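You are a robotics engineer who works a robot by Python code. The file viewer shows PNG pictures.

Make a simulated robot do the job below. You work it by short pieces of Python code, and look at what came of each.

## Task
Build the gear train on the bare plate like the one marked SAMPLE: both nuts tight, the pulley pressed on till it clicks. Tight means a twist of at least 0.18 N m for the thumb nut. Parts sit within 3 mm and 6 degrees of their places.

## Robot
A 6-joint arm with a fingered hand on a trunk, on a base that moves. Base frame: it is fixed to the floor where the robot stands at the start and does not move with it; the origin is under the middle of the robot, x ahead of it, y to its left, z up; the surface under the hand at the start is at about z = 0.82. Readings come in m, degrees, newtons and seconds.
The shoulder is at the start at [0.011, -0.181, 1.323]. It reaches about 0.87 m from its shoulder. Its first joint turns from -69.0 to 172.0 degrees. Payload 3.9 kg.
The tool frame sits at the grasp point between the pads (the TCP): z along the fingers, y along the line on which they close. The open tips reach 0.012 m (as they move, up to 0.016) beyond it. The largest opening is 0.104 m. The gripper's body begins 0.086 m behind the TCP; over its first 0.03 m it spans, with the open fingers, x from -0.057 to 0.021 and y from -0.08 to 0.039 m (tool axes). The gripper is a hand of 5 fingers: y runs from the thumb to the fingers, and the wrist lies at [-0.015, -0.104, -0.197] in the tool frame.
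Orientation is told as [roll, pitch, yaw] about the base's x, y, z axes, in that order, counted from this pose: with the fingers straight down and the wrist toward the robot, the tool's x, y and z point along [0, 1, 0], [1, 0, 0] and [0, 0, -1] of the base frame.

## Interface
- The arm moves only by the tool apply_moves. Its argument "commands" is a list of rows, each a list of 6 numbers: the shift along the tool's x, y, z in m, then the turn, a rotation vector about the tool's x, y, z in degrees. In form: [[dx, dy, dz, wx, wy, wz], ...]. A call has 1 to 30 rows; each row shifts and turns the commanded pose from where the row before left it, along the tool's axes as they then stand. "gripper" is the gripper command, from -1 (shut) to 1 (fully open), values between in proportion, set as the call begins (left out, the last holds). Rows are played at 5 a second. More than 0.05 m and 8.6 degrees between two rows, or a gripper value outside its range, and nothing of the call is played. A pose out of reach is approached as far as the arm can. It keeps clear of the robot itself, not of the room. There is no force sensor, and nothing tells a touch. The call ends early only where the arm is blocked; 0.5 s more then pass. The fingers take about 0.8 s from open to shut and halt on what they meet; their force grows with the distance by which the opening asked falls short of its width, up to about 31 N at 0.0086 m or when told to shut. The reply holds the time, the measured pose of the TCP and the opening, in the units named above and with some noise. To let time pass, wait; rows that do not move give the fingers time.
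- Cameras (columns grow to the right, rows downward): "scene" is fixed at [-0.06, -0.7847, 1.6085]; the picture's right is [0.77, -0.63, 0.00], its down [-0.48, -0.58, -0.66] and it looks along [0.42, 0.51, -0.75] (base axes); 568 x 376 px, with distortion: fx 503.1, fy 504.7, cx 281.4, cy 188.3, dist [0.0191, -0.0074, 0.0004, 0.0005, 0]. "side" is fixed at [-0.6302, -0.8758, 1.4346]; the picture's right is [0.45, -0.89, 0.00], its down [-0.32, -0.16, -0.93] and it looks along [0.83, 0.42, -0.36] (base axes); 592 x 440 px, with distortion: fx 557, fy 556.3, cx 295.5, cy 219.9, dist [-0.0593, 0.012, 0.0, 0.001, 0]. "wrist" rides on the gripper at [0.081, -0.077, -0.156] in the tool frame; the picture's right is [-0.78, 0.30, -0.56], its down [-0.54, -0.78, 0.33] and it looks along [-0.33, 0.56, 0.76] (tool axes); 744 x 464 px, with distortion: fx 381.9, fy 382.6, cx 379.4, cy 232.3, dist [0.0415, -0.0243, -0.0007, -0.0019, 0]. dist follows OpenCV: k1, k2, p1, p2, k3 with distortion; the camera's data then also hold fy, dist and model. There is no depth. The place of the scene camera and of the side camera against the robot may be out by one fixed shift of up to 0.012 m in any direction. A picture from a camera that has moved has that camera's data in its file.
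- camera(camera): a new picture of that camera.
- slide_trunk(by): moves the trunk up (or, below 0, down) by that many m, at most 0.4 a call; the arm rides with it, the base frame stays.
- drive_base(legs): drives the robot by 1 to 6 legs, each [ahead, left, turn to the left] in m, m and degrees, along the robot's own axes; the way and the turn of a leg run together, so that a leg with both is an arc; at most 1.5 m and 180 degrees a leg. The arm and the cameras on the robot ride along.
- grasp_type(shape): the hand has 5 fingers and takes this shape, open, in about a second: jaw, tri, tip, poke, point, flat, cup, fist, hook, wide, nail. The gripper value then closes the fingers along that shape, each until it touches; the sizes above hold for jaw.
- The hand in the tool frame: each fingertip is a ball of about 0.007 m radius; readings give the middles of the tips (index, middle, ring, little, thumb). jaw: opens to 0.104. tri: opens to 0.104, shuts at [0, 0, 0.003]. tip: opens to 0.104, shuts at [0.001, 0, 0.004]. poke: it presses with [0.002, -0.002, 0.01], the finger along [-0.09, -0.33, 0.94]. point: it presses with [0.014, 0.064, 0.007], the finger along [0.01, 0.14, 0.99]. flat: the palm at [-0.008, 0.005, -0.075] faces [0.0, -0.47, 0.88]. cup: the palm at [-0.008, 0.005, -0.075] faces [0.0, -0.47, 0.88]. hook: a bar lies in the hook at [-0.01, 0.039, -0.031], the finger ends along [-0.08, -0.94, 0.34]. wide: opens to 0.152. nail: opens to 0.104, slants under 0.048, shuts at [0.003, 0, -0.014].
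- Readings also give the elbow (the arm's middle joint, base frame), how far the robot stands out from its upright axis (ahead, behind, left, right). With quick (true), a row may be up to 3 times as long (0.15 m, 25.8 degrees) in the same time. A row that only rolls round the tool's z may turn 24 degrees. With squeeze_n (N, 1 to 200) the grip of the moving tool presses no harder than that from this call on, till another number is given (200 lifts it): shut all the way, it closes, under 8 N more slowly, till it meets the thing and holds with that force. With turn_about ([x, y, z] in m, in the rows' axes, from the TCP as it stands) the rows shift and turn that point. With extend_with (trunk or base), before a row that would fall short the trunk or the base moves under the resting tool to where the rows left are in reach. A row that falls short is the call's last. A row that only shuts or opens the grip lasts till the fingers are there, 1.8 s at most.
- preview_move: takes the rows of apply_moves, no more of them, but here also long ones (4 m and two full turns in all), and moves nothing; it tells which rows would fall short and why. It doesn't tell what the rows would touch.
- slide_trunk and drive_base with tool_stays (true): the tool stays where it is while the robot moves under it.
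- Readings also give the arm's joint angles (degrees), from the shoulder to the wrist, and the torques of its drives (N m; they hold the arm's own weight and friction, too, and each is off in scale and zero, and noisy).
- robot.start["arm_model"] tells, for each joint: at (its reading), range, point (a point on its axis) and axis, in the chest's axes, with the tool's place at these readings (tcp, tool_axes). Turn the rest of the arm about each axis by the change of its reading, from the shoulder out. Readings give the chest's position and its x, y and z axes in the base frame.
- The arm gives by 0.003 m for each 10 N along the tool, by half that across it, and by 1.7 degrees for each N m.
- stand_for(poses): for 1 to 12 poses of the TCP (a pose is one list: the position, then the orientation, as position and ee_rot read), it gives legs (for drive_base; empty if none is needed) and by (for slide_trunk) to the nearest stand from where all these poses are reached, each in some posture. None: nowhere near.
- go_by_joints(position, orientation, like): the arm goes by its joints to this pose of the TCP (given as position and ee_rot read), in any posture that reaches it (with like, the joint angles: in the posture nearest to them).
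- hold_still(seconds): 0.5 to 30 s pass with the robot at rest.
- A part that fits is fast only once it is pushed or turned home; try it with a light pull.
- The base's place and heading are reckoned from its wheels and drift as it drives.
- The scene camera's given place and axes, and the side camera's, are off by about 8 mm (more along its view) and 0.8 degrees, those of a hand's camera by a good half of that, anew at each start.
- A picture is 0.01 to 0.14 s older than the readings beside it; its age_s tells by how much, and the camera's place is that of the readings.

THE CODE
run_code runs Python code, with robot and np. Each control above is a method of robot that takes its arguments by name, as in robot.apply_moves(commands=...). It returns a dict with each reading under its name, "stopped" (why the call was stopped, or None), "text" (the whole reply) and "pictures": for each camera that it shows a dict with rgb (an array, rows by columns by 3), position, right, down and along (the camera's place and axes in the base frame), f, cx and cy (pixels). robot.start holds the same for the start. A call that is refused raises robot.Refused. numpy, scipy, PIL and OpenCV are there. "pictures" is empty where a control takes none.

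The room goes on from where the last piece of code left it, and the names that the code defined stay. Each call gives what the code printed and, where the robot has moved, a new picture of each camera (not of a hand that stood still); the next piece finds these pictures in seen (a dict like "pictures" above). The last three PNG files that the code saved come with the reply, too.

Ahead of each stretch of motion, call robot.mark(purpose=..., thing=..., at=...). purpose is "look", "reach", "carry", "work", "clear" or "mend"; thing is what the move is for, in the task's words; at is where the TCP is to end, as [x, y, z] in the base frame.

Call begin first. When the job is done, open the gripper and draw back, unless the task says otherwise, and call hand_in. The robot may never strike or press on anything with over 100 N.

Request:
begin()

```text
The code runs in /workdir/runs/start0.
time_s: 0.0
position: [0.5338, -0.47, 1.0654]
ee_rot: [0.2, 0.2, 0.0]
finger_gap: 0.1039
shape: jaw
fingertips: [[0.0056, 0.0579, 0.0026], [-0.0114, 0.0585, 0.0041], [-0.0274, 0.0589, 0.0004], [-0.043, 0.0569, -0.0189], [0.0003, -0.059, 0.0018]]
joint angles: [-43.4, 128.7, 0.0, 96.5, 85.4, -7.4, 43.7]
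joint torques: [12.27, 9.74, 0.11, -3.64, -0.51, 0.48, 0.01]
elbow: [0.1748, -0.4434, 1.4516]
trunk travel left (down, up): [-0.425, 0.032]
robot x, y, heading: [-0.0019, 0.0019, 0.1]
stands out: [0.609, 0.284, 0.284, 0.533]
chest position: [-0.0268, -0.0055, 1.322]
chest axes: [[1.0, 0.0, -0.0045], [0.0, 1.0, 0.0039], [0.0045, -0.0039, 1.0]]
at 0 s; pictures: scene, wrist, side
```

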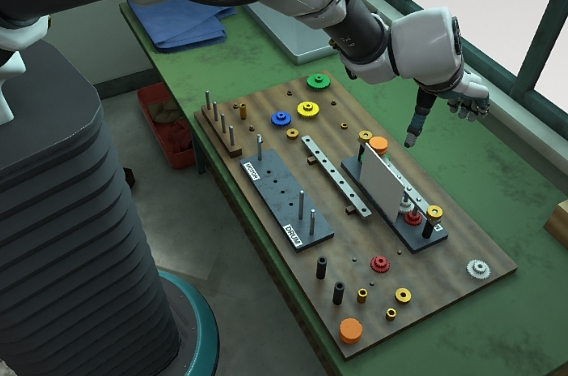

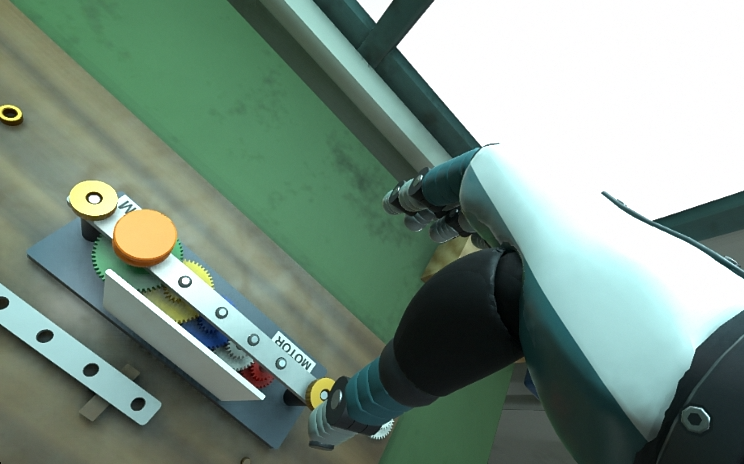

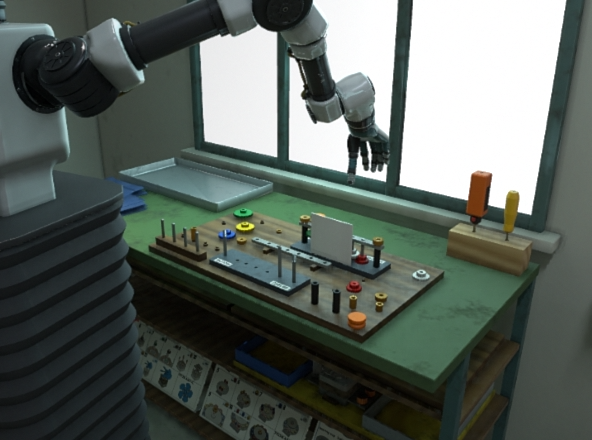

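```python
import cv2, json, os
from PIL import Image
print(os.getcwd())
S=robot.start
for k,v in S.items():
    if k not in('pictures',): print(k, ':', v)
for k,p in S['pictures'].items():
    print(k,{a:b for a,b in p.items() if a!='rgb'})
def crop(p,box,s,name):
    im=Image.fromarray(p['rgb'] if isinstance(p,dict) else p).crop(box)
    im=im.resize((int(im.width*s),int(im.height*s)),Image.LANCZOS); im.save(name)
crop(S['pictures']['scene'],(180,55,530,365),4,'a.png')
crop(S['pictures']['wrist'],(0,150,400,464),3.5,'b.png')
crop(S['pictures']['side'],(140,190,450,350),5,'c.png')
```

```text
/workdir/runs/start0
stopped : None
text : time_s: 0.0
position: [0.5338, -0.47, 1.0654]
ee_rot: [0.2, 0.2, 0.0]
finger_gap: 0.1039
shape: jaw
fingertips: [[0.0056, 0.0579, 0.0026], [-0.0114, 0.0585, 0.0041], [-0.0274, 0.0589, 0.0004], [-0.043, 0.0569, -0.0189], [0.0003, -0.059, 0.0018]]
joint angles: [-43.4, 128.7, 0.0, 96.5, 85.4, -7.4, 43.7]
joint torques: [12.27, 9.74, 0.11, -3.64, -0.51, 0.48, 0.01]
elbow: [0.1748, -0.4434, 1.4516]
trunk travel left (down, up): [-0.425, 0.032]
robot x, y, heading: [-0.0019, 0.0019, 0.1]
stands out: [0.609, 0.284, 0.284, 0.533]
chest position: [-0.0268, -0.0055, 1.322]
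chest axes: [[1.0, 0.0, -0.0045], [0.0, 1.0, 0.0039], [0.0045, -0.0039, 1.0]]
time_s : 0.0
position : [0.5338, -0.47, 1.0654]
ee_rot : [0.2, 0.2, 0.0]
finger_gap : 0.1039
shape : jaw
fingertips : [[0.0056, 0.0579, 0.0026], [-0.0114, 0.0585, 0.0041], [-0.0274, 0.0589, 0.0004], [-0.043, 0.0569, -0.0189], [0.0003, -0.059, 0.0018]]
joint angles : [-43.4, 128.7, 0.0, 96.5, 85.4, -7.4, 43.7]
joint torques : [12.27, 9.74, 0.11, -3.64, -0.51, 0.48, 0.01]
elbow : [0.1748, -0.4434, 1.4516]
trunk travel left (down, up) : [-0.425, 0.032]
robot x, y, heading : [-0.0019, 0.0019, 0.1]
stands out : [0.609, 0.284, 0.284, 0.533]
chest position : [-0.0268, -0.0055, 1.322]
chest axes : [[1.0, 0.0, -0.0045], [0.0, 1.0, 0.0039], [0.0045, -0.0039, 1.0]]
arm_model : {'at': [-43.39, 128.71, 0.0, 96.49, 85.36, -7.44, 43.67], 'range': [[-66.0, 170.0], [-23.0, 147.0], [0.0, 0.0], [2.0, 144.0], [-164.0, 164.0], [-115.0, 115.0], [-172.0, 172.0]], 'point': [[0.0387, -0.1064, 0.0015], [0.0387, -0.1761, 0.0018], [0.0813, -0.2534, 0.0472], [0.2024, -0.4339, 0.1328], [0.283, -0.4487, 0.0729], [0.4559, -0.4756, -0.0522], [0.4892, -0.4759, -0.096]], 'axis': [[0.0, -1.0, 0.0039], [-0.7274, 0.0027, 0.6862], [0.0, 0.0, 0.0], [0.5355, 0.6275, 0.5652], [0.6742, 0.0854, -0.7336], [0.5503, -0.7206, 0.4218], [0.6048, -0.0044, -0.7964]], 'slides': [False, False, False, False, False, False, False], 'tcp': [0.5611, -0.4617, -0.2492], 'tool_axes': [[-0.0006, 1.0, -0.0059], [1.0, 0.0006, 0.0037], [0.0037, -0.0059, -1.0]]}
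scene {'position': array([-0.06  , -0.7847,  1.6085]), 'right': array([ 0.7732, -0.6341,  0.    ]), 'down': array([-0.4752, -0.5794, -0.6622]), 'along': array([ 0.4199,  0.512 , -0.7493]), 'f': 503.1, 'cx': 281.4, 'cy': 188.3, 'fy': 504.7, 'dist': array([ 0.0191, -0.0074,  0.0004,  0.0005,  0.    ]), 'model': 'radial', 'age_s': 0.05}
wrist {'position': array([ 0.4555, -0.3893,  1.2218]), 'right': array([ 0.2977, -0.7772,  0.5544]), 'down': array([-0.7769, -0.5347, -0.3324]), 'along': array([ 0.5548, -0.3317, -0.763 ]), 'f': 381.9, 'cx': 379.4, 'cy': 232.3, 'fy': 382.6, 'dist': array([ 0.0415, -0.0243, -0.0007, -0.0019,  0.    ]), 'model': 'radial', 'age_s': 0.03}
side {'position': array([-0.6302, -0.8758,  1.4346]), 'right': array([ 0.4499, -0.8931,  0.    ]), 'down': array([-0.3249, -0.1637, -0.9315]), 'along': array([ 0.8319,  0.4191, -0.3638]), 'f': 557.0, 'cx': 295.5, 'cy': 219.9, 'fy': 556.3, 'dist': array([-0.0593,  0.012 ,  0.    ,  0.001 ,  0.    ]), 'model': 'radial', 'age_s': 0.048}
at 0 s; pictures: a.png, b.png, c.png
```

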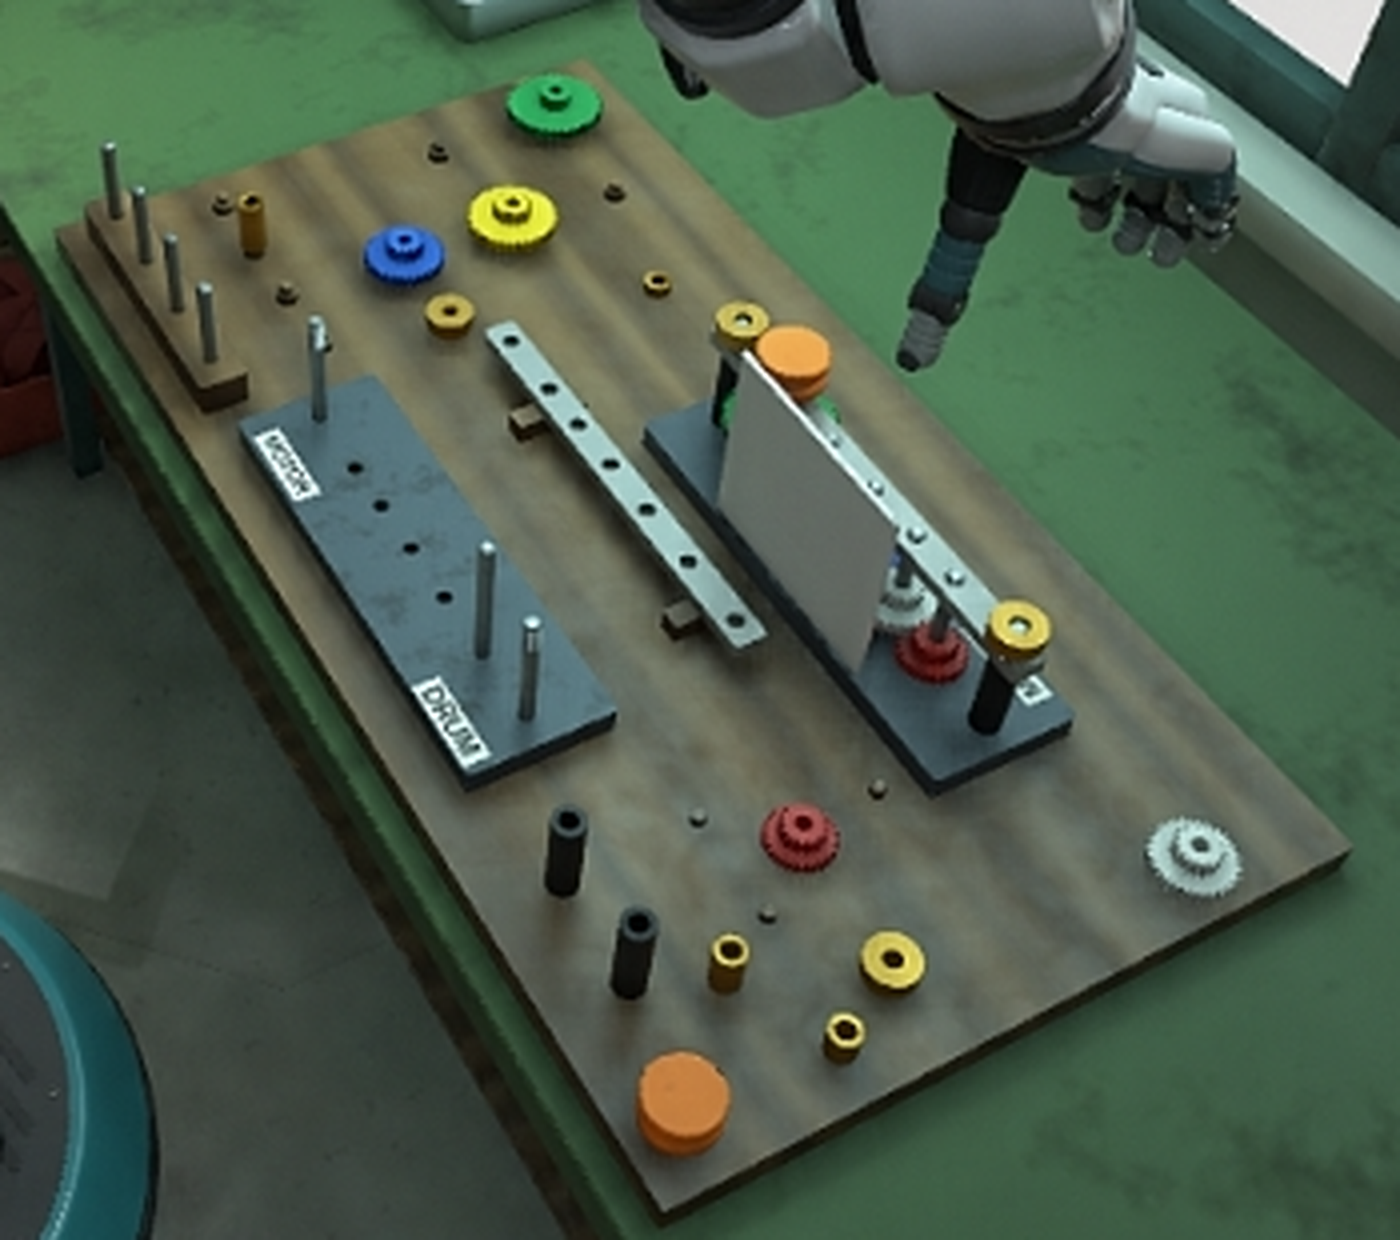

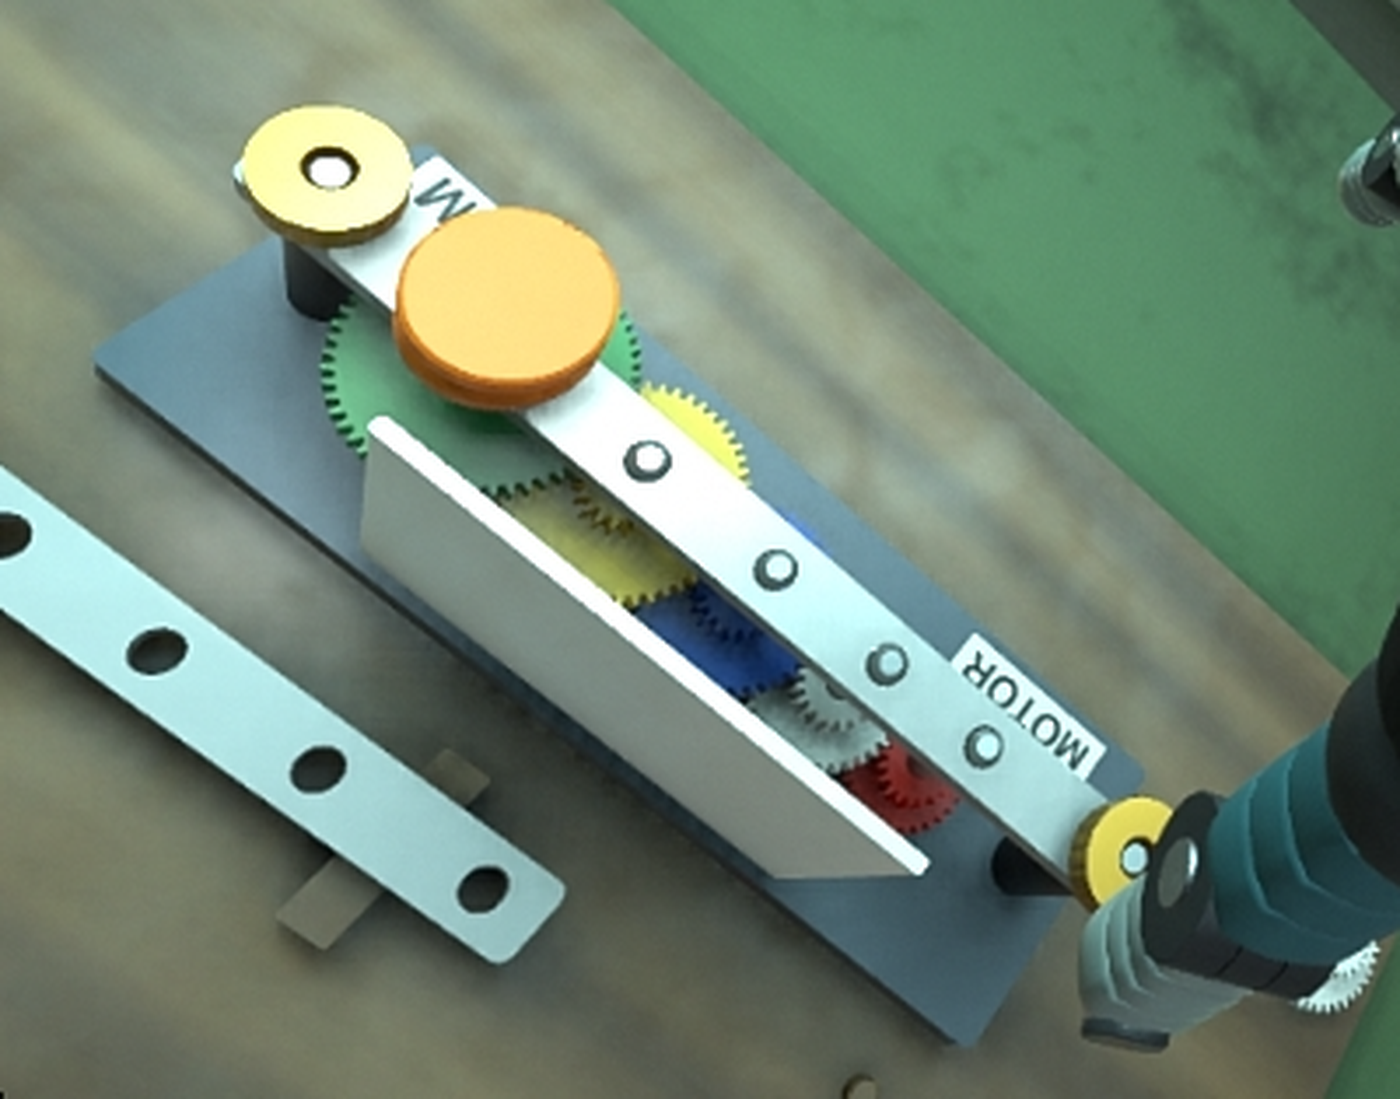

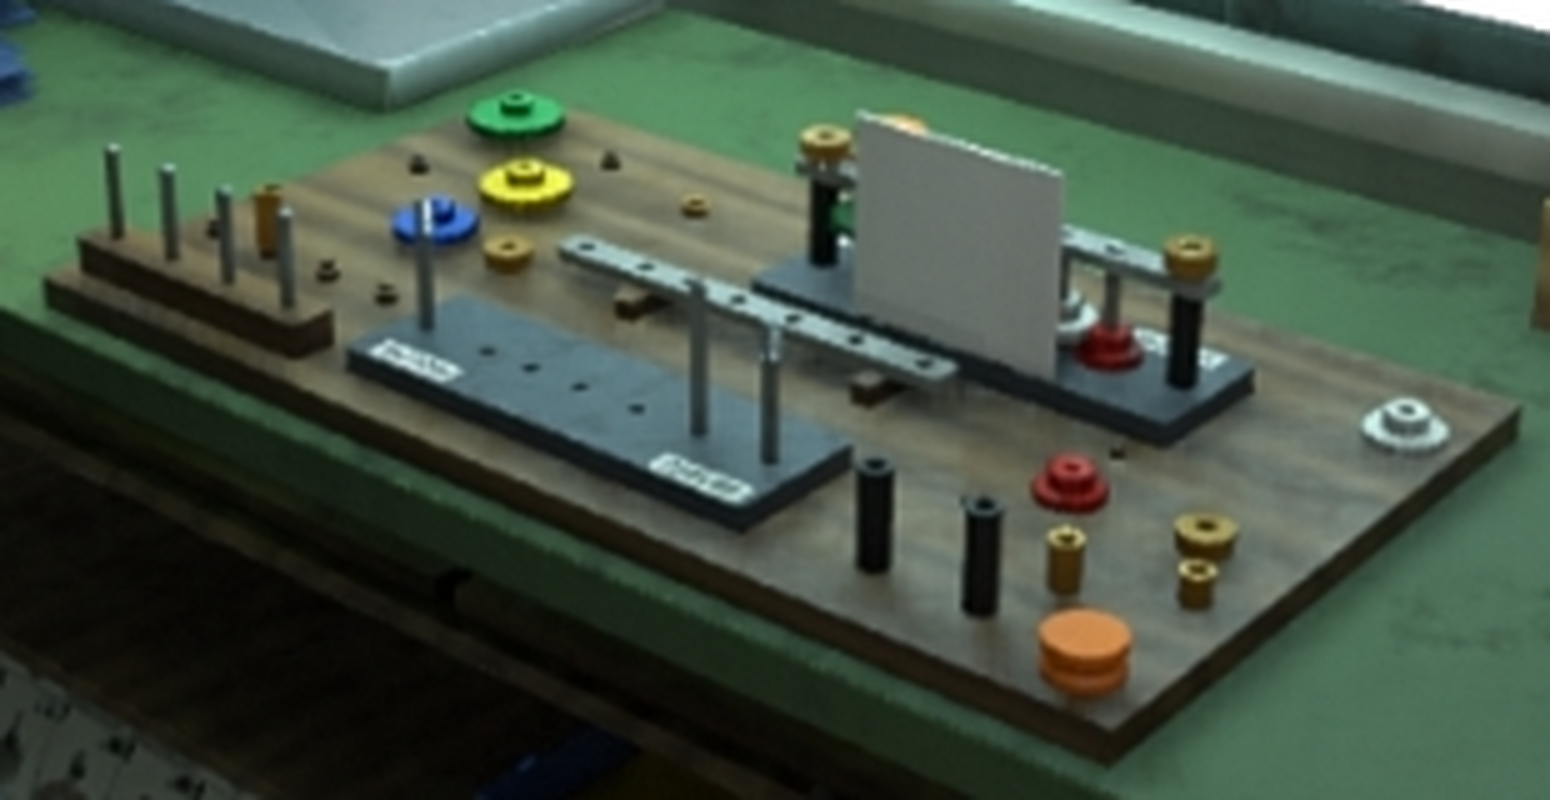

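```python
import time
from scipy.spatial.transform import Rotation as Rot
from scipy.optimize import least_squares
def avg(cam,n=6):
    ims=[];rs=[]
    for i in range(n):
        r=robot.camera(camera=cam); p=r['pictures'][cam]; ims.append(p['rgb'].astype(np.float32)); rs.append(r)
    q=dict(p); q['rgbf']=np.mean(ims,0); q['rgb']=np.clip(q['rgbf']+.5,0,255).astype(np.uint8)
    q['all']=[{k:v for k,v in r.items() if k!='pictures'} for r in rs]
    q['poses']=[{k:r['pictures'][cam][k] for k in('position','right','down','along')} for r in rs]
    return q
t=time.time()
sc0=avg('scene',8); sd0=avg('side',8); w0=avg('wrist',8)
print(time.time()-t)
print(w0['all'][0])
for r in w0['poses']: print(r)
for r in w0['all']: print(r.get('position'),r.get('ee_rot'),r.get('time_s'))
crop(sc0,(180,55,360,215),8,'a.png')
crop(sc0,(280,180,530,365),6,'b.png')
crop(sd0,(140,190,450,350),5,'c.png')
print([m for m in dir(robot) if not m.startswith('_')])
```

```text
22.39587926864624
{'stopped': None, 'text': 'taken', 'taken': ''}
{'position': array([ 0.4555, -0.3893,  1.2218]), 'right': array([ 0.2977, -0.7772,  0.5544]), 'down': array([-0.7769, -0.5347, -0.3324]), 'along': array([ 0.5548, -0.3317, -0.763 ])}
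{'position': array([ 0.4555, -0.3893,  1.2218]), 'right': array([ 0.2977, -0.7772,  0.5544]), 'down': array([-0.7769, -0.5347, -0.3324]), 'along': array([ 0.5548, -0.3317, -0.763 ])}
{'position': array([ 0.4555, -0.3893,  1.2218]), 'right': array([ 0.2977, -0.7772,  0.5544]), 'down': array([-0.7769, -0.5347, -0.3324]), 'along': array([ 0.5548, -0.3317, -0.763 ])}
{'position': array([ 0.4555, -0.3893,  1.2218]), 'right': array([ 0.2977, -0.7772,  0.5544]), 'down': array([-0.7769, -0.5347, -0.3324]), 'along': array([ 0.5548, -0.3317, -0.763 ])}
{'position': array([ 0.4555, -0.3893,  1.2218]), 'right': array([ 0.2977, -0.7772,  0.5544]), 'down': array([-0.7769, -0.5347, -0.3324]), 'along': array([ 0.5548, -0.3317, -0.763 ])}
{'position': array([ 0.4555, -0.3893,  1.2218]), 'right': array([ 0.2977, -0.7772,  0.5544]), 'down': array([-0.7769, -0.5347, -0.3324]), 'along': array([ 0.5548, -0.3317, -0.763 ])}
{'position': array([ 0.4555, -0.3893,  1.2218]), 'right': array([ 0.2977, -0.7772,  0.5544]), 'down': array([-0.7769, -0.5347, -0.3324]), 'along': array([ 0.5548, -0.3317, -0.763 ])}
{'position': array([ 0.4555, -0.3893,  1.2218]), 'right': array([ 0.2977, -0.7772,  0.5544]), 'down': array([-0.7769, -0.5347, -0.3324]), 'along': array([ 0.5548, -0.3317, -0.763 ])}
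None None None
None None None
None None None
None None None
None None None
None None None
None None None
None None None
['Refused', 'start']
at 0 s; pictures: a.png, b.png, c.png
```

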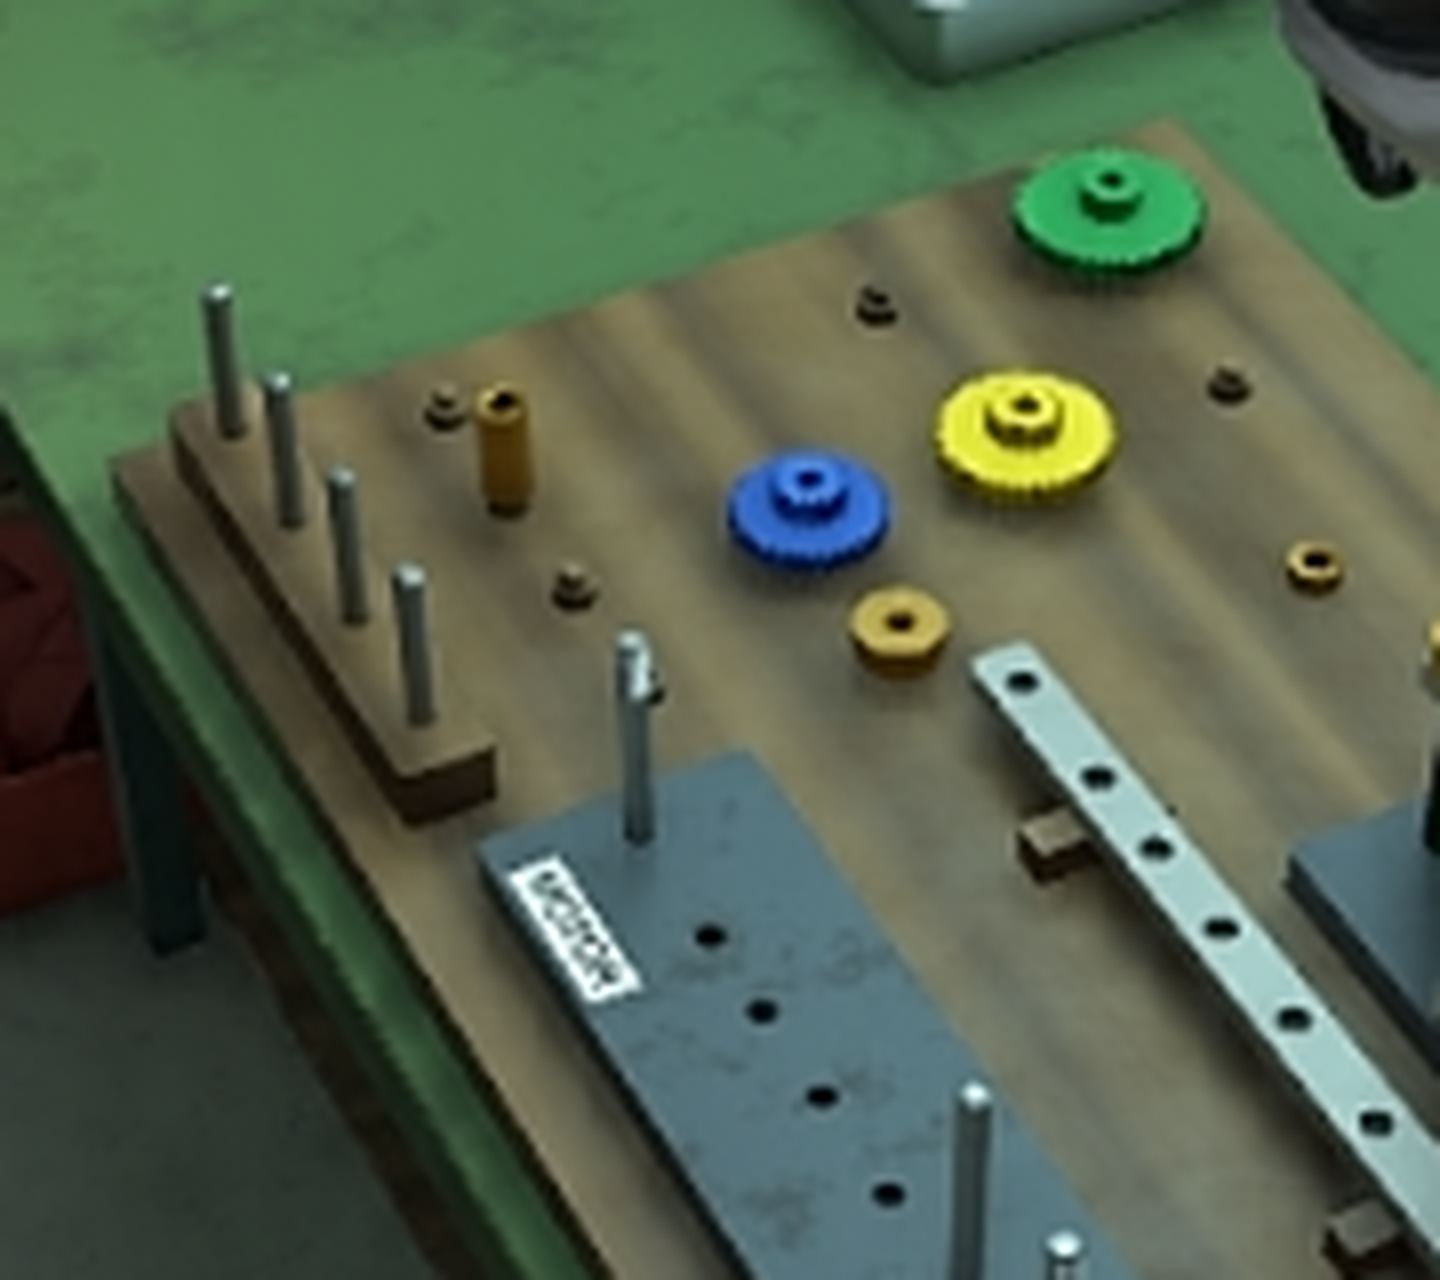

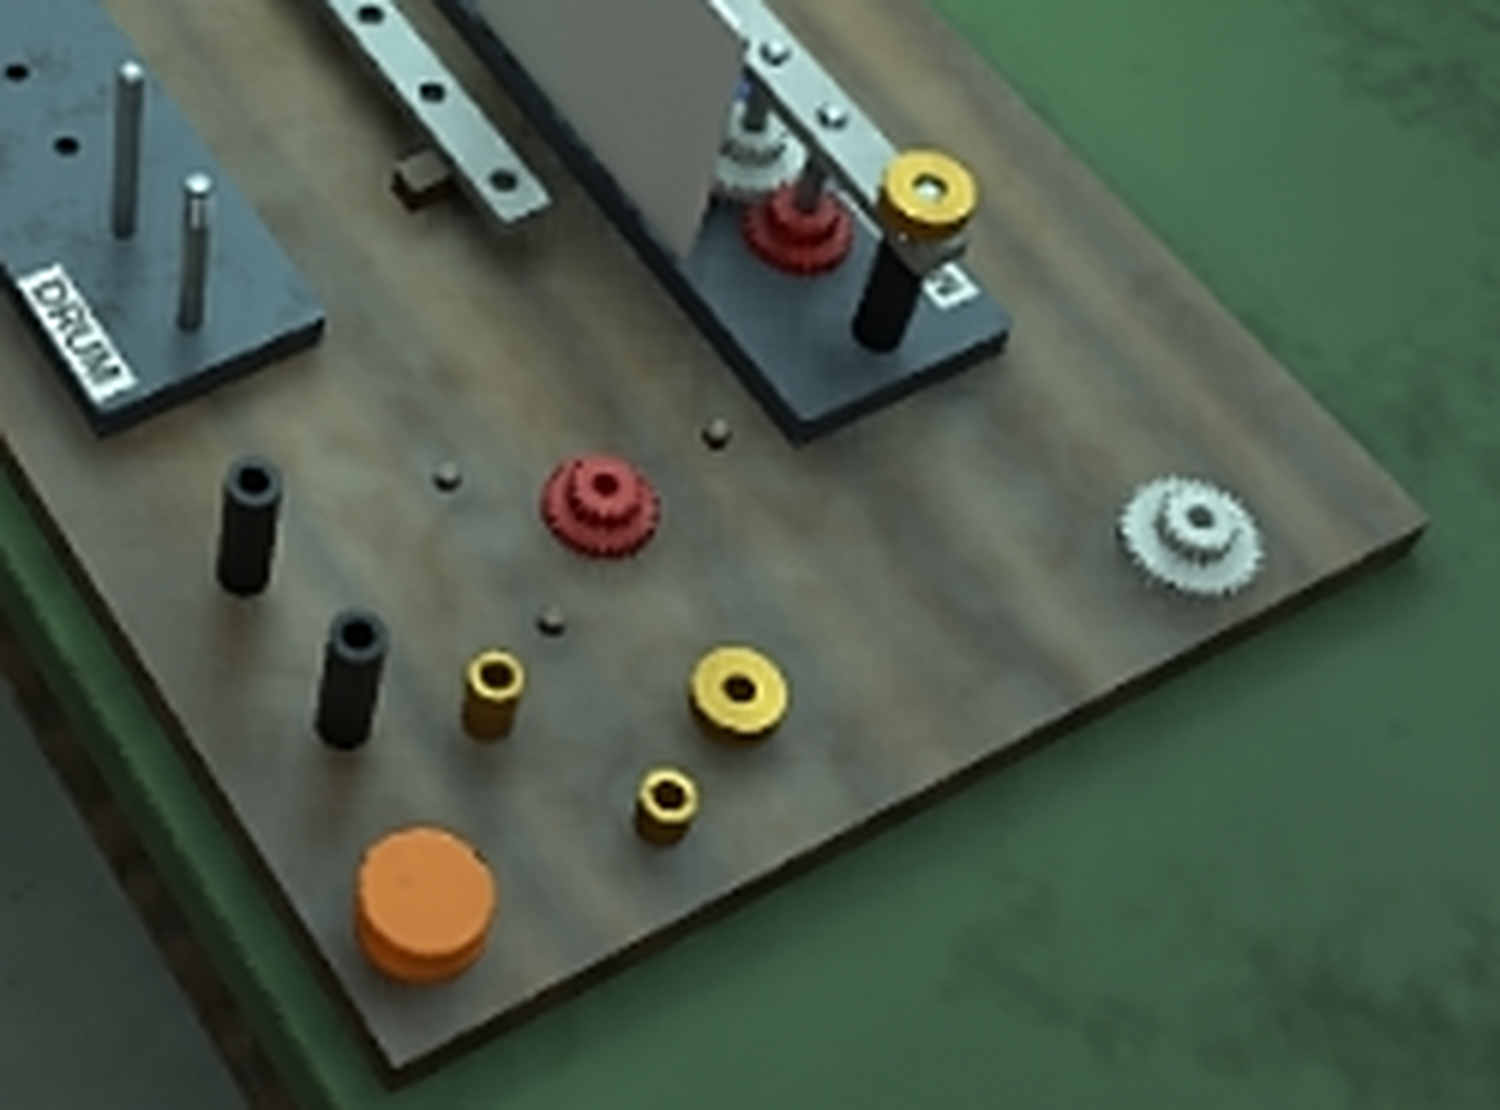

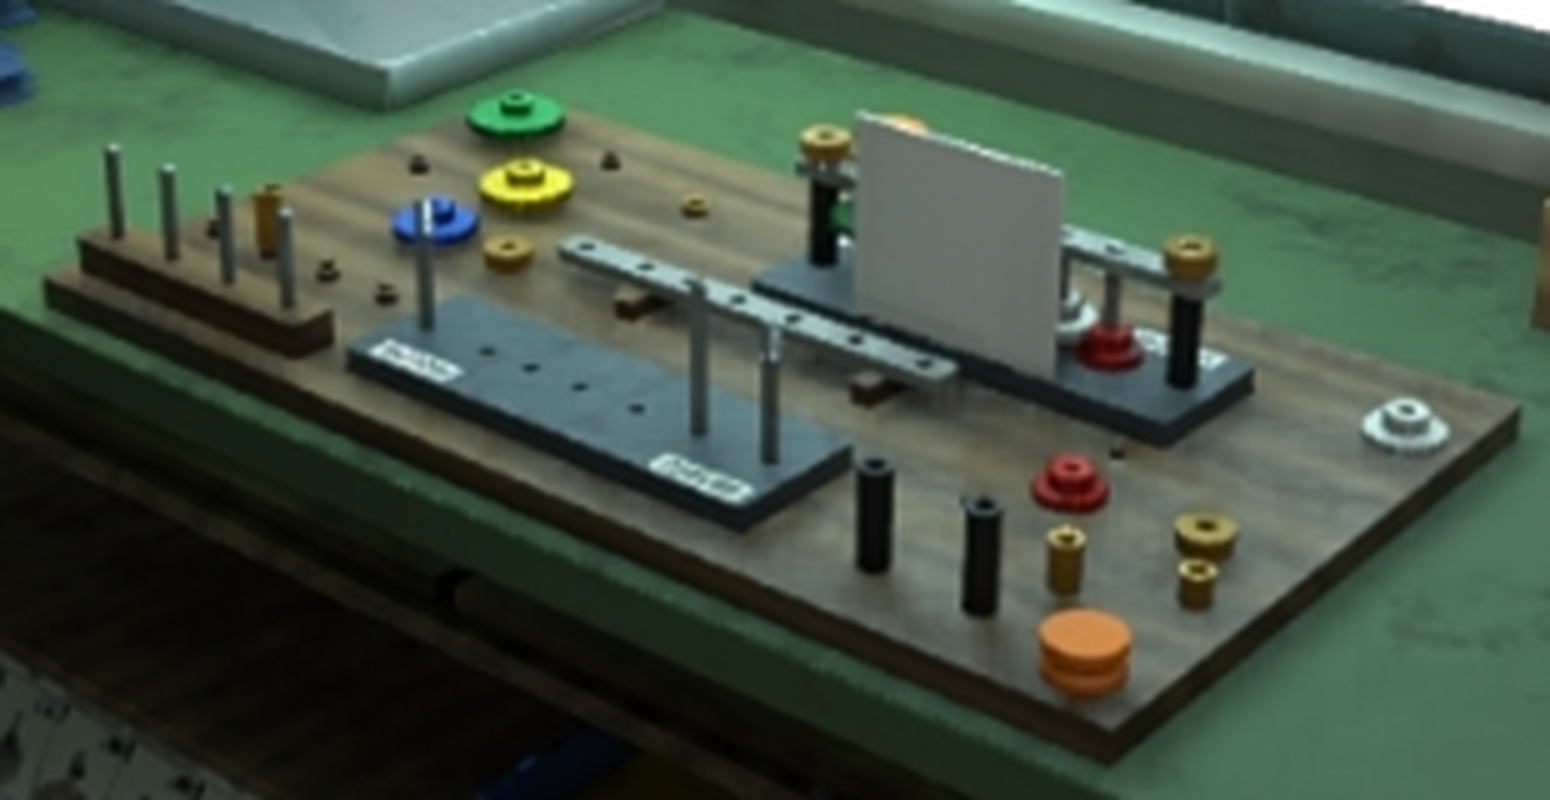

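```python
lib = r'''
import numpy as np, cv2
from PIL import Image, ImageDraw
from scipy.spatial.transform import Rotation as Rot
from scipy.optimize import least_squares
R0=np.array([[0,1,0],[1,0,0],[0,0,-1.]]).T
def rpy2R(e): return Rot.from_euler('xyz',e,degrees=True).as_matrix()@R0
def R2rpy(R): return Rot.from_matrix(R@R0.T).as_euler('xyz',degrees=True)
def camR(p):
    R=np.array([p['right'],p['down'],p['along']],float).T
    u,s,vt=np.linalg.svd(R); return u@vt
class Cam:
    def __init__(s,p,R=None,t=None):
        s.R=camR(p) if R is None else R; s.t=np.array(p['position'],float) if t is None else t
        s.fx=p['f'];s.fy=p.get('fy',p['f']);s.cx=p['cx'];s.cy=p['cy'];s.d=np.array(p['dist'],float); s.p=p
    def proj(s,P):
        P=np.asarray(P,float); q=(P-s.t)@s.R; x=q[...,0]/q[...,2]; y=q[...,1]/q[...,2]
        k1,k2,p1,p2,k3=s.d; r2=x*x+y*y; f=1+k1*r2+k2*r2*r2+k3*r2**3
        xd=x*f+2*p1*x*y+p2*(r2+2*x*x); yd=y*f+p1*(r2+2*y*y)+2*p2*x*y
        return np.stack([s.fx*xd+s.cx,s.fy*yd+s.cy],-1)
    def ray(s,uv):
        uv=np.asarray(uv,float); xd=(uv[...,0]-s.cx)/s.fx; yd=(uv[...,1]-s.cy)/s.fy; x=xd.copy();y=yd.copy()
        k1,k2,p1,p2,k3=s.d
        for i in range(12):
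            r2=x*x+y*y; f=1+k1*r2+k2*r2*r2+k3*r2**3
            x,y=(xd-2*p1*x*y-p2*(r2+2*x*x))/f,(yd-p1*(r2+2*y*y)-2*p2*x*y)/f
        d=np.stack([x,y,np.ones_like(x)],-1)@s.R.T
        return d/np.linalg.norm(d,axis=-1,keepdims=True)
    def onz(s,uv,z):
        d=s.ray(uv); return s.t+d*((z-s.t[2])/d[...,2])[...,None]
def tri(obs):
    A=np.zeros((3,3));b=np.zeros(3)
    for c,uv in obs:
        d=c.ray(uv);M=np.eye(3)-np.outer(d,d);A+=M;b+=M@c.t
    P=np.linalg.solve(A,b)
    return P,[np.round(c.proj(P)-uv,2) for c,uv in obs]
def unc(box,s,X,Y): return np.array([box[0]+(X+.5)/s-.5,box[1]+(Y+.5)/s-.5])
def crop(p,box,s,name=None,gam=1.0):
    a=p['rgb'] if isinstance(p,dict) else p
    if gam!=1: a=(255*(a/255.)**gam).astype(np.uint8)
    im=Image.fromarray(a).crop(box)
    im=im.resize((int(im.width*s),int(im.height*s)),Image.BICUBIC)
    if name: im.save(name)
    return im
'''
open('lib.py','w').write(lib); exec(lib)
np.set_printoptions(precision=4,suppress=True,linewidth=160)
A=lambda X,Y:unc((180,55),8,X,Y); B=lambda X,Y:unc((280,180),6,X,Y); C=lambda X,Y:unc((140,190),5,X,Y)
A0=lambda X,Y:unc((180,55),4,X,Y); W=lambda X,Y:unc((0,150),3.5,X,Y)
OB={
'sh1':dict(sc=A(218,293),sd=C(113,149)),'sh2':dict(sc=A(279,381),sd=C(168,170)),'sh3':dict(sc=A(341,476),sd=C(225,191)),'sh4':dict(sc=A(409,576),sd=C(285,212)),
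'sh1b':dict(sc=A(233,430),sd=C(117,234)),'sh4b':dict(sc=A(421,718),sd=C(289,305)),
'studM':dict(sc=A(630,642),sd=C(423,203)),'studMb':dict(sc=A(640,836),sd=C(427,327)),
'h1':dict(sc=A(710,936),sd=C(487,351)),'h2':dict(sc=A(762,1011),sd=C(531,368)),'h3':dict(sc=A(821,1096),sd=C(580,387)),'h4':dict(sc=A(888,1194),sd=C(637,409)),
'drum':dict(sc=A(975,1094),sd=C(697,286)),'drumb':dict(sc=B(124,232),sd=C(699,433)),'studD':dict(sc=B(199,184),sd=C(772,328)),'studDb':dict(sc=B(190,325),sd=C(770,460)),
'green':dict(sc=A(1111,180),sd=C(517,97)),'yellow':dict(sc=A(1025,405),sd=C(527,165)),'blue':dict(sc=A(811,479),sd=C(437,203)),
'red':dict(sc=B(605,484),sd=C(1072,463)),'white':dict(sc=B(1201,516),sd=C(1408,409)),
'nutA':dict(sc=A(900,621),sd=C(508,247)),'nutB':dict(sc=B(740,689),sd=C(1207,526)),
'sp1':dict(sc=A(1316,561),sd=C(695,203),w=np.array([10.,113.])),'sp4':dict(sc=A(503,401),sd=C(267,190)),'sp3':dict(sc=B(495,675),sd=C(1067,538)),'sp2':dict(sc=B(668,795),sd=C(1197,570)),
'slA':dict(sc=B(253,480),sd=C(876,464)),'slB':dict(sc=B(358,634),sd=C(984,503)),'pul':dict(sc=B(427,890),sd=C(1085,632)),
'b0':dict(sc=A(1022,681),sd=C(586,246)),'b1':dict(sc=A(1098,776),sd=C(645,266)),'b3':dict(sc=A(1221,928),sd=C(738,299),w=W(5,535)),'b4':dict(sc=A(1294,1019),sd=C(793,318),w=W(157,650)),
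'b5':dict(sc=B(432,92),sd=C(856,340),w=W(318,769)),'b6':dict(sc=B(504,181),sd=C(923,363),w=W(483,889)),
'SnutD':dict(sc=A0(743,320),sd=C(826,136),w=W(330,170)),'SnutM':dict(sc=B(930,188),sd=C(1191,246),w=W(1135,858)),
'Spul':dict(sc=A0(794,351),w=W(508,295)),'Ss1':dict(sc=B(833,114),sd=C(1113,248),w=W(985,745)),'Ss2':dict(sc=B(775,50),w=W(888,663)),
'bdNR':dict(sc=B(397,1068),sd=C(1113,733)),'bdFR':dict(sc=B(1427,523),sd=C(1522,408)),'bdNL':dict(sc=A(110,462),sd=C(45,277)),
'SplNR':dict(sc=B(803,423),sd=C(1165,424),w=W(965,1047)),'SplNL':dict(sc=A(1290,862),sd=C(752,271),w=W(93,355)),
}
cams={'sc':Cam(sc0),'sd':Cam(sd0),'w':Cam(w0)}
P0={}
for k,o in OB.items():
    P,r=tri([(cams[c],uv) for c,uv in o.items()]); P0[k]=P
    print(k,P,r)
```

```text
sh1 [ 0.3722 -0.0004  0.9311] [array([-0.71, -0.71]), array([0.7 , 0.51])]
sh2 [ 0.3646 -0.0406  0.9299] [array([-0.68, -0.67]), array([0.66, 0.47])]
sh3 [ 0.3553 -0.0826  0.9298] [array([-0.72, -0.7 ]), array([0.71, 0.48])]
sh4 [ 0.3463 -0.125   0.93  ] [array([-0.87, -0.82]), array([0.85, 0.55])]
sh1b [ 0.3706 -0.      0.8851] [array([-0.96, -0.93]), array([0.96, 0.67])]
sh4b [ 0.3452 -0.1249  0.882 ] [array([-1.05, -0.96]), array([1.05, 0.65])]
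studM [ 0.3693 -0.1875  0.9381] [array([-0.73, -0.67]), array([0.71, 0.43])]
studMb [ 0.3672 -0.1891  0.8747] [array([-1.22, -1.09]), array([1.23, 0.69])]
h1 [ 0.3599 -0.2273  0.8734] [array([-1.24, -1.08]), array([1.25, 0.67])]
h2 [ 0.3542 -0.255   0.8731] [array([-1.32, -1.14]), array([1.33, 0.69])]
h3 [ 0.348  -0.2851  0.8727] [array([-1.46, -1.24]), array([1.47, 0.73])]
h4 [ 0.3408 -0.3189  0.8725] [array([-1.5 , -1.26]), array([1.5 , 0.71])]
drum [ 0.3365 -0.3526  0.9414] [array([-1.58, -1.32]), array([1.52, 0.71])]
drumb [ 0.3322 -0.3561  0.8727] [array([-1.93, -1.58]), array([1.93, 0.84])]
studD [ 0.3278 -0.3931  0.9337] [array([-1.51, -1.24]), array([1.45, 0.63])]
studDb [ 0.3246 -0.3952  0.8721] [array([-2.07, -1.67]), array([2.06, 0.84])]
green [ 0.6397 -0.0692  0.8826] [array([-0.52, -0.49]), array([0.51, 0.3 ])]
yellow [ 0.5504 -0.1313  0.8831] [array([-0.71, -0.65]), array([0.7, 0.4])]
blue [ 0.4838 -0.1175  0.8828] [array([-0.73, -0.68]), array([0.73, 0.43])]
red [ 0.3786 -0.5138  0.8737] [array([-2.46, -1.82]), array([2.31, 0.68])]
white [ 0.5057 -0.6275  0.8687] [array([-2.83, -1.76]), array([2.36, 0.39])]
nutA [ 0.4739 -0.167   0.8711] [array([-0.93, -0.83]), array([0.92, 0.51])]
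nutB [ 0.3613 -0.5811  0.8684] [array([-2.83, -2.04]), array([2.59, 0.62])]
sp1 [ 0.6084 -0.2051  0.8489] [array([ 2.89, -2.64]), array([1.66, 1.87]), array([-16.32,   0.8 ])]
sp4 [ 0.4272 -0.052   0.8984] [array([-0.8 , -0.77]), array([0.79, 0.53])]
sp3 [ 0.3068 -0.5393  0.8794] [array([-2.6 , -1.98]), array([2.48, 0.72])]
sp2 [ 0.321  -0.5906  0.8706] [array([-3.01, -2.22]), array([2.8 , 0.67])]
slA [ 0.2859 -0.4629  0.9046] [array([-2.21, -1.76]), array([2.15, 0.79])]
slB [ 0.2744 -0.516   0.9053] [array([-2.69, -2.1 ]), array([2.58, 0.83])]
pul [ 0.2504 -0.5698  0.874 ] [array([-3.18, -2.48]), array([3.08, 0.85])]
b0 [ 0.4785 -0.2111  0.8783] [array([-1.09, -0.95]), array([1.07, 0.56])]
b1 [ 0.4701 -0.2502  0.8783] [array([-1.21, -1.03]), array([1.19, 0.59])]
b3 [ 0.482  -0.2977  0.8596] [array([ 2.7 , -3.58]), array([1.89, 2.65]), array([-17.09,   5.58])]
b4 [ 0.4743 -0.332   0.8599] [array([ 2.47, -3.78]), array([1.93, 2.59]), array([-14.76,   6.32])]
b5 [ 0.4659 -0.3696  0.8599] [array([ 2.42, -3.9 ]), array([1.86, 2.5 ]), array([-12.66,   6.92])]
b6 [ 0.4569 -0.4099  0.8602] [array([ 1.92, -4.38]), array([2.36, 2.58]), array([-11.2 ,   7.38])]
SnutD [ 0.5533 -0.3109  0.9261] [array([ 2.53, -3.27]), array([1.77, 1.79]), array([-15.1 ,   3.86])]
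SnutM [ 0.5057 -0.5212  0.9247] [array([ 0.87, -4.69]), array([2.27, 1.89]), array([-5.6 ,  5.91])]
Spul [ 0.5518 -0.3485  0.9243] [array([ 2.93, -0.05]), array([-9.63,  1.57])]
Ss1 [ 0.515  -0.4808  0.9131] [array([ 1.23, -4.11]), array([2.43, 1.55]), array([-7.86,  5.67])]
Ss2 [ 0.5258 -0.4551  0.9024] [array([ 2.92, -0.54]), array([-6.8 ,  3.03])]
bdNR [ 0.2183 -0.5942  0.8544] [array([-3.24, -2.59]), array([3.2 , 0.85])]
bdFR [ 0.5692 -0.6668  0.8497] [array([-2.94, -1.69]), array([2.34, 0.29])]
bdNL [0.3476 0.0308 0.8649] [array([-0.61, -0.59]), array([0.61, 0.43])]
SplNR [ 0.4632 -0.5283  0.853 ] [array([ 1.  , -4.95]), array([2.63, 2.31]), array([-6.02,  6.45])]
SplNL [ 0.5177 -0.2872  0.8571] [array([ 2.87, -5.04]), array([1.87, 3.15]), array([-15.23,   6.71])]
at 0 s; pictures: none, as the robot has not moved
```

```python
cur_p=np.array(S['position']); cur_R=rpy2R(S['ee_rot'])
def row_to(p0,R0_,p1,R1):
    return list(R0_.T@(np.array(p1)-p0))+list(Rot.from_matrix(R0_.T@R1).as_rotvec(degrees=True))
def prev(poses):
    rows=[];p,R=cur_p,cur_R
    for (q,e) in poses:
        Rq=rpy2R(e); rows.append([float(x) for x in row_to(p,R,q,Rq)]); p,R=np.array(q),Rq
    return robot.preview_move(commands=rows)
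for k in ['sh1','sh4','h1','drum','studD','green','white','pul','slA','sp4','nutB']:
    P=P0[k].copy()
    r=prev([(P+[0,0,0.10],[0,0,-11.4]),(P+[0,0,-0.01],[0,0,-11.4])])
    print(k,r['text'])
```

```text
sh1 would fall short: row 1, 2 (row 1: joint 2 at its end (1 is at the shoulder); short by 0.232 m and 6.0 degrees; no clear posture reaches the last pose from here; it does with the base 0.0 m ahead and 0.2 to the left and the trunk moved by -0.15; with extend_with the robot looks for a place from which the rows are in reach)
fingertips at the last pose, as now bent (base frame): [[0.428, -0.004, 0.918], [0.426, -0.021, 0.917], [0.423, -0.038, 0.921], [0.418, -0.052, 0.94], [0.312, 0.013, 0.918]]
sh4 would fall short: row 1, 2 (row 1: joint 2, 3 at its end (1 is at the shoulder); short by 0.082 m and 2.0 degrees; no clear posture reaches the last pose from here; it does with the base 0.0 m ahead and 0.1 to the left; it does with the tool turned by [25.0, 17.0, 0.0] degrees about the base axes; with extend_with the robot looks for a place from which the rows are in reach)
fingertips at the last pose, as now bent (base frame): [[0.402, -0.129, 0.917], [0.4, -0.146, 0.916], [0.397, -0.162, 0.92], [0.392, -0.177, 0.939], [0.286, -0.112, 0.917]]
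h1 would fall short: row 2 (row 2: joint 1 at its end (1 is at the shoulder); short by 0.077 m and 0.0 degrees; the last pose is in reach with the trunk moved by -0.05 m; with extend_with the robot looks for a place from which the rows are in reach)
fingertips at the last pose, as now bent (base frame): [[0.416, -0.231, 0.861], [0.414, -0.248, 0.86], [0.41, -0.265, 0.864], [0.405, -0.279, 0.883], [0.3, -0.214, 0.861]]
drum would fall short: row 1, 2 (row 1: the arm can't take that pose from this posture; short by 0.115 m and 6.0 degrees; another posture of the arm reaches the last pose; with extend_with the robot looks for a place from which the rows are in reach)
fingertips at the last pose, as now bent (base frame): [[0.393, -0.356, 0.929], [0.39, -0.373, 0.928], [0.387, -0.39, 0.932], [0.382, -0.404, 0.951], [0.277, -0.339, 0.929]]
studD would fall short: row 1, 2 (row 1: the arm can't take that pose from this posture; short by 0.124 m and 7.0 degrees; no clear posture reaches the last pose from here; it does with the base -0.071 m ahead and 0.071 to the left; it does with the tool turned by [3.0, 15.0, 0.0] degrees about the base axes; with extend_with the robot looks for a place from which the rows are in reach)
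fingertips at the last pose, as now bent (base frame): [[0.384, -0.397, 0.921], [0.382, -0.414, 0.92], [0.378, -0.431, 0.924], [0.373, -0.445, 0.943], [0.268, -0.38, 0.922]]
green would fall short: row 1, 2 (row 1: joint 2 at its end (1 is at the shoulder); short by 0.259 m and 7.0 degrees; another posture of the arm reaches the last pose; with extend_with the robot looks for a place from which the rows are in reach)
fingertips at the last pose, as now bent (base frame): [[0.696, -0.073, 0.87], [0.694, -0.09, 0.869], [0.69, -0.107, 0.873], [0.685, -0.121, 0.892], [0.58, -0.056, 0.871]]
white would fall short: row 1, 2 (row 1: the arm can't take that pose from this posture; short by 0.125 m and 8.0 degrees; another posture of the arm reaches the last pose; with extend_with the robot looks for a place from which the rows are in reach)
fingertips at the last pose, as now bent (base frame): [[0.562, -0.632, 0.858], [0.56, -0.649, 0.857], [0.556, -0.665, 0.861], [0.551, -0.679, 0.88], [0.446, -0.614, 0.858]]
pul would fall short: row 1, 2 (row 1: the arm can't take that pose from this posture; short by 0.223 m and 9.0 degrees; no clear posture reaches the last pose from here; it does with the base -0.071 m ahead and 0.071 to the left; it does with the tool turned by [6.0, 29.0, 0.0] degrees about the base axes; with extend_with the robot looks for a place from which the rows are in reach)
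fingertips at the last pose, as now bent (base frame): [[0.307, -0.574, 0.862], [0.304, -0.591, 0.861], [0.301, -0.608, 0.865], [0.296, -0.622, 0.884], [0.191, -0.557, 0.862]]
slA would fall short: row 1, 2 (row 1: the arm can't take that pose from this posture; short by 0.168 m and 8.0 degrees; no clear posture reaches the last pose from here; it does with the base -0.1 m ahead and 0.0 to the left; it does with the tool turned by [6.0, 29.0, 0.0] degrees about the base axes; with extend_with the robot looks for a place from which the rows are in reach)
fingertips at the last pose, as now bent (base frame): [[0.342, -0.467, 0.892], [0.34, -0.484, 0.891], [0.336, -0.5, 0.895], [0.331, -0.515, 0.914], [0.226, -0.45, 0.893]]
sp4 would fall short: row 1, 2 (row 1: joint 2 at its end (1 is at the shoulder); short by 0.194 m and 5.0 degrees; no clear posture reaches the last pose from here; it does with the base 0.0 m ahead and 0.2 to the left; it does with the tool turned by [25.0, 17.0, 0.0] degrees about the base axes; with extend_with the robot looks for a place from which the rows are in reach)
fingertips at the last pose, as now bent (base frame): [[0.483, -0.056, 0.885], [0.481, -0.073, 0.884], [0.478, -0.09, 0.888], [0.473, -0.104, 0.907], [0.368, -0.039, 0.886]]
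nutB would fall short: row 1, 2 (row 1: the arm can't take that pose from this posture; short by 0.107 m and 6.0 degrees; another posture of the arm reaches the last pose; with extend_with the robot looks for a place from which the rows are in reach)
fingertips at the last pose, as now bent (base frame): [[0.418, -0.585, 0.857], [0.415, -0.602, 0.856], [0.412, -0.619, 0.86], [0.407, -0.633, 0.879], [0.302, -0.568, 0.857]]
at 0 s; pictures: scene, wrist, side
```

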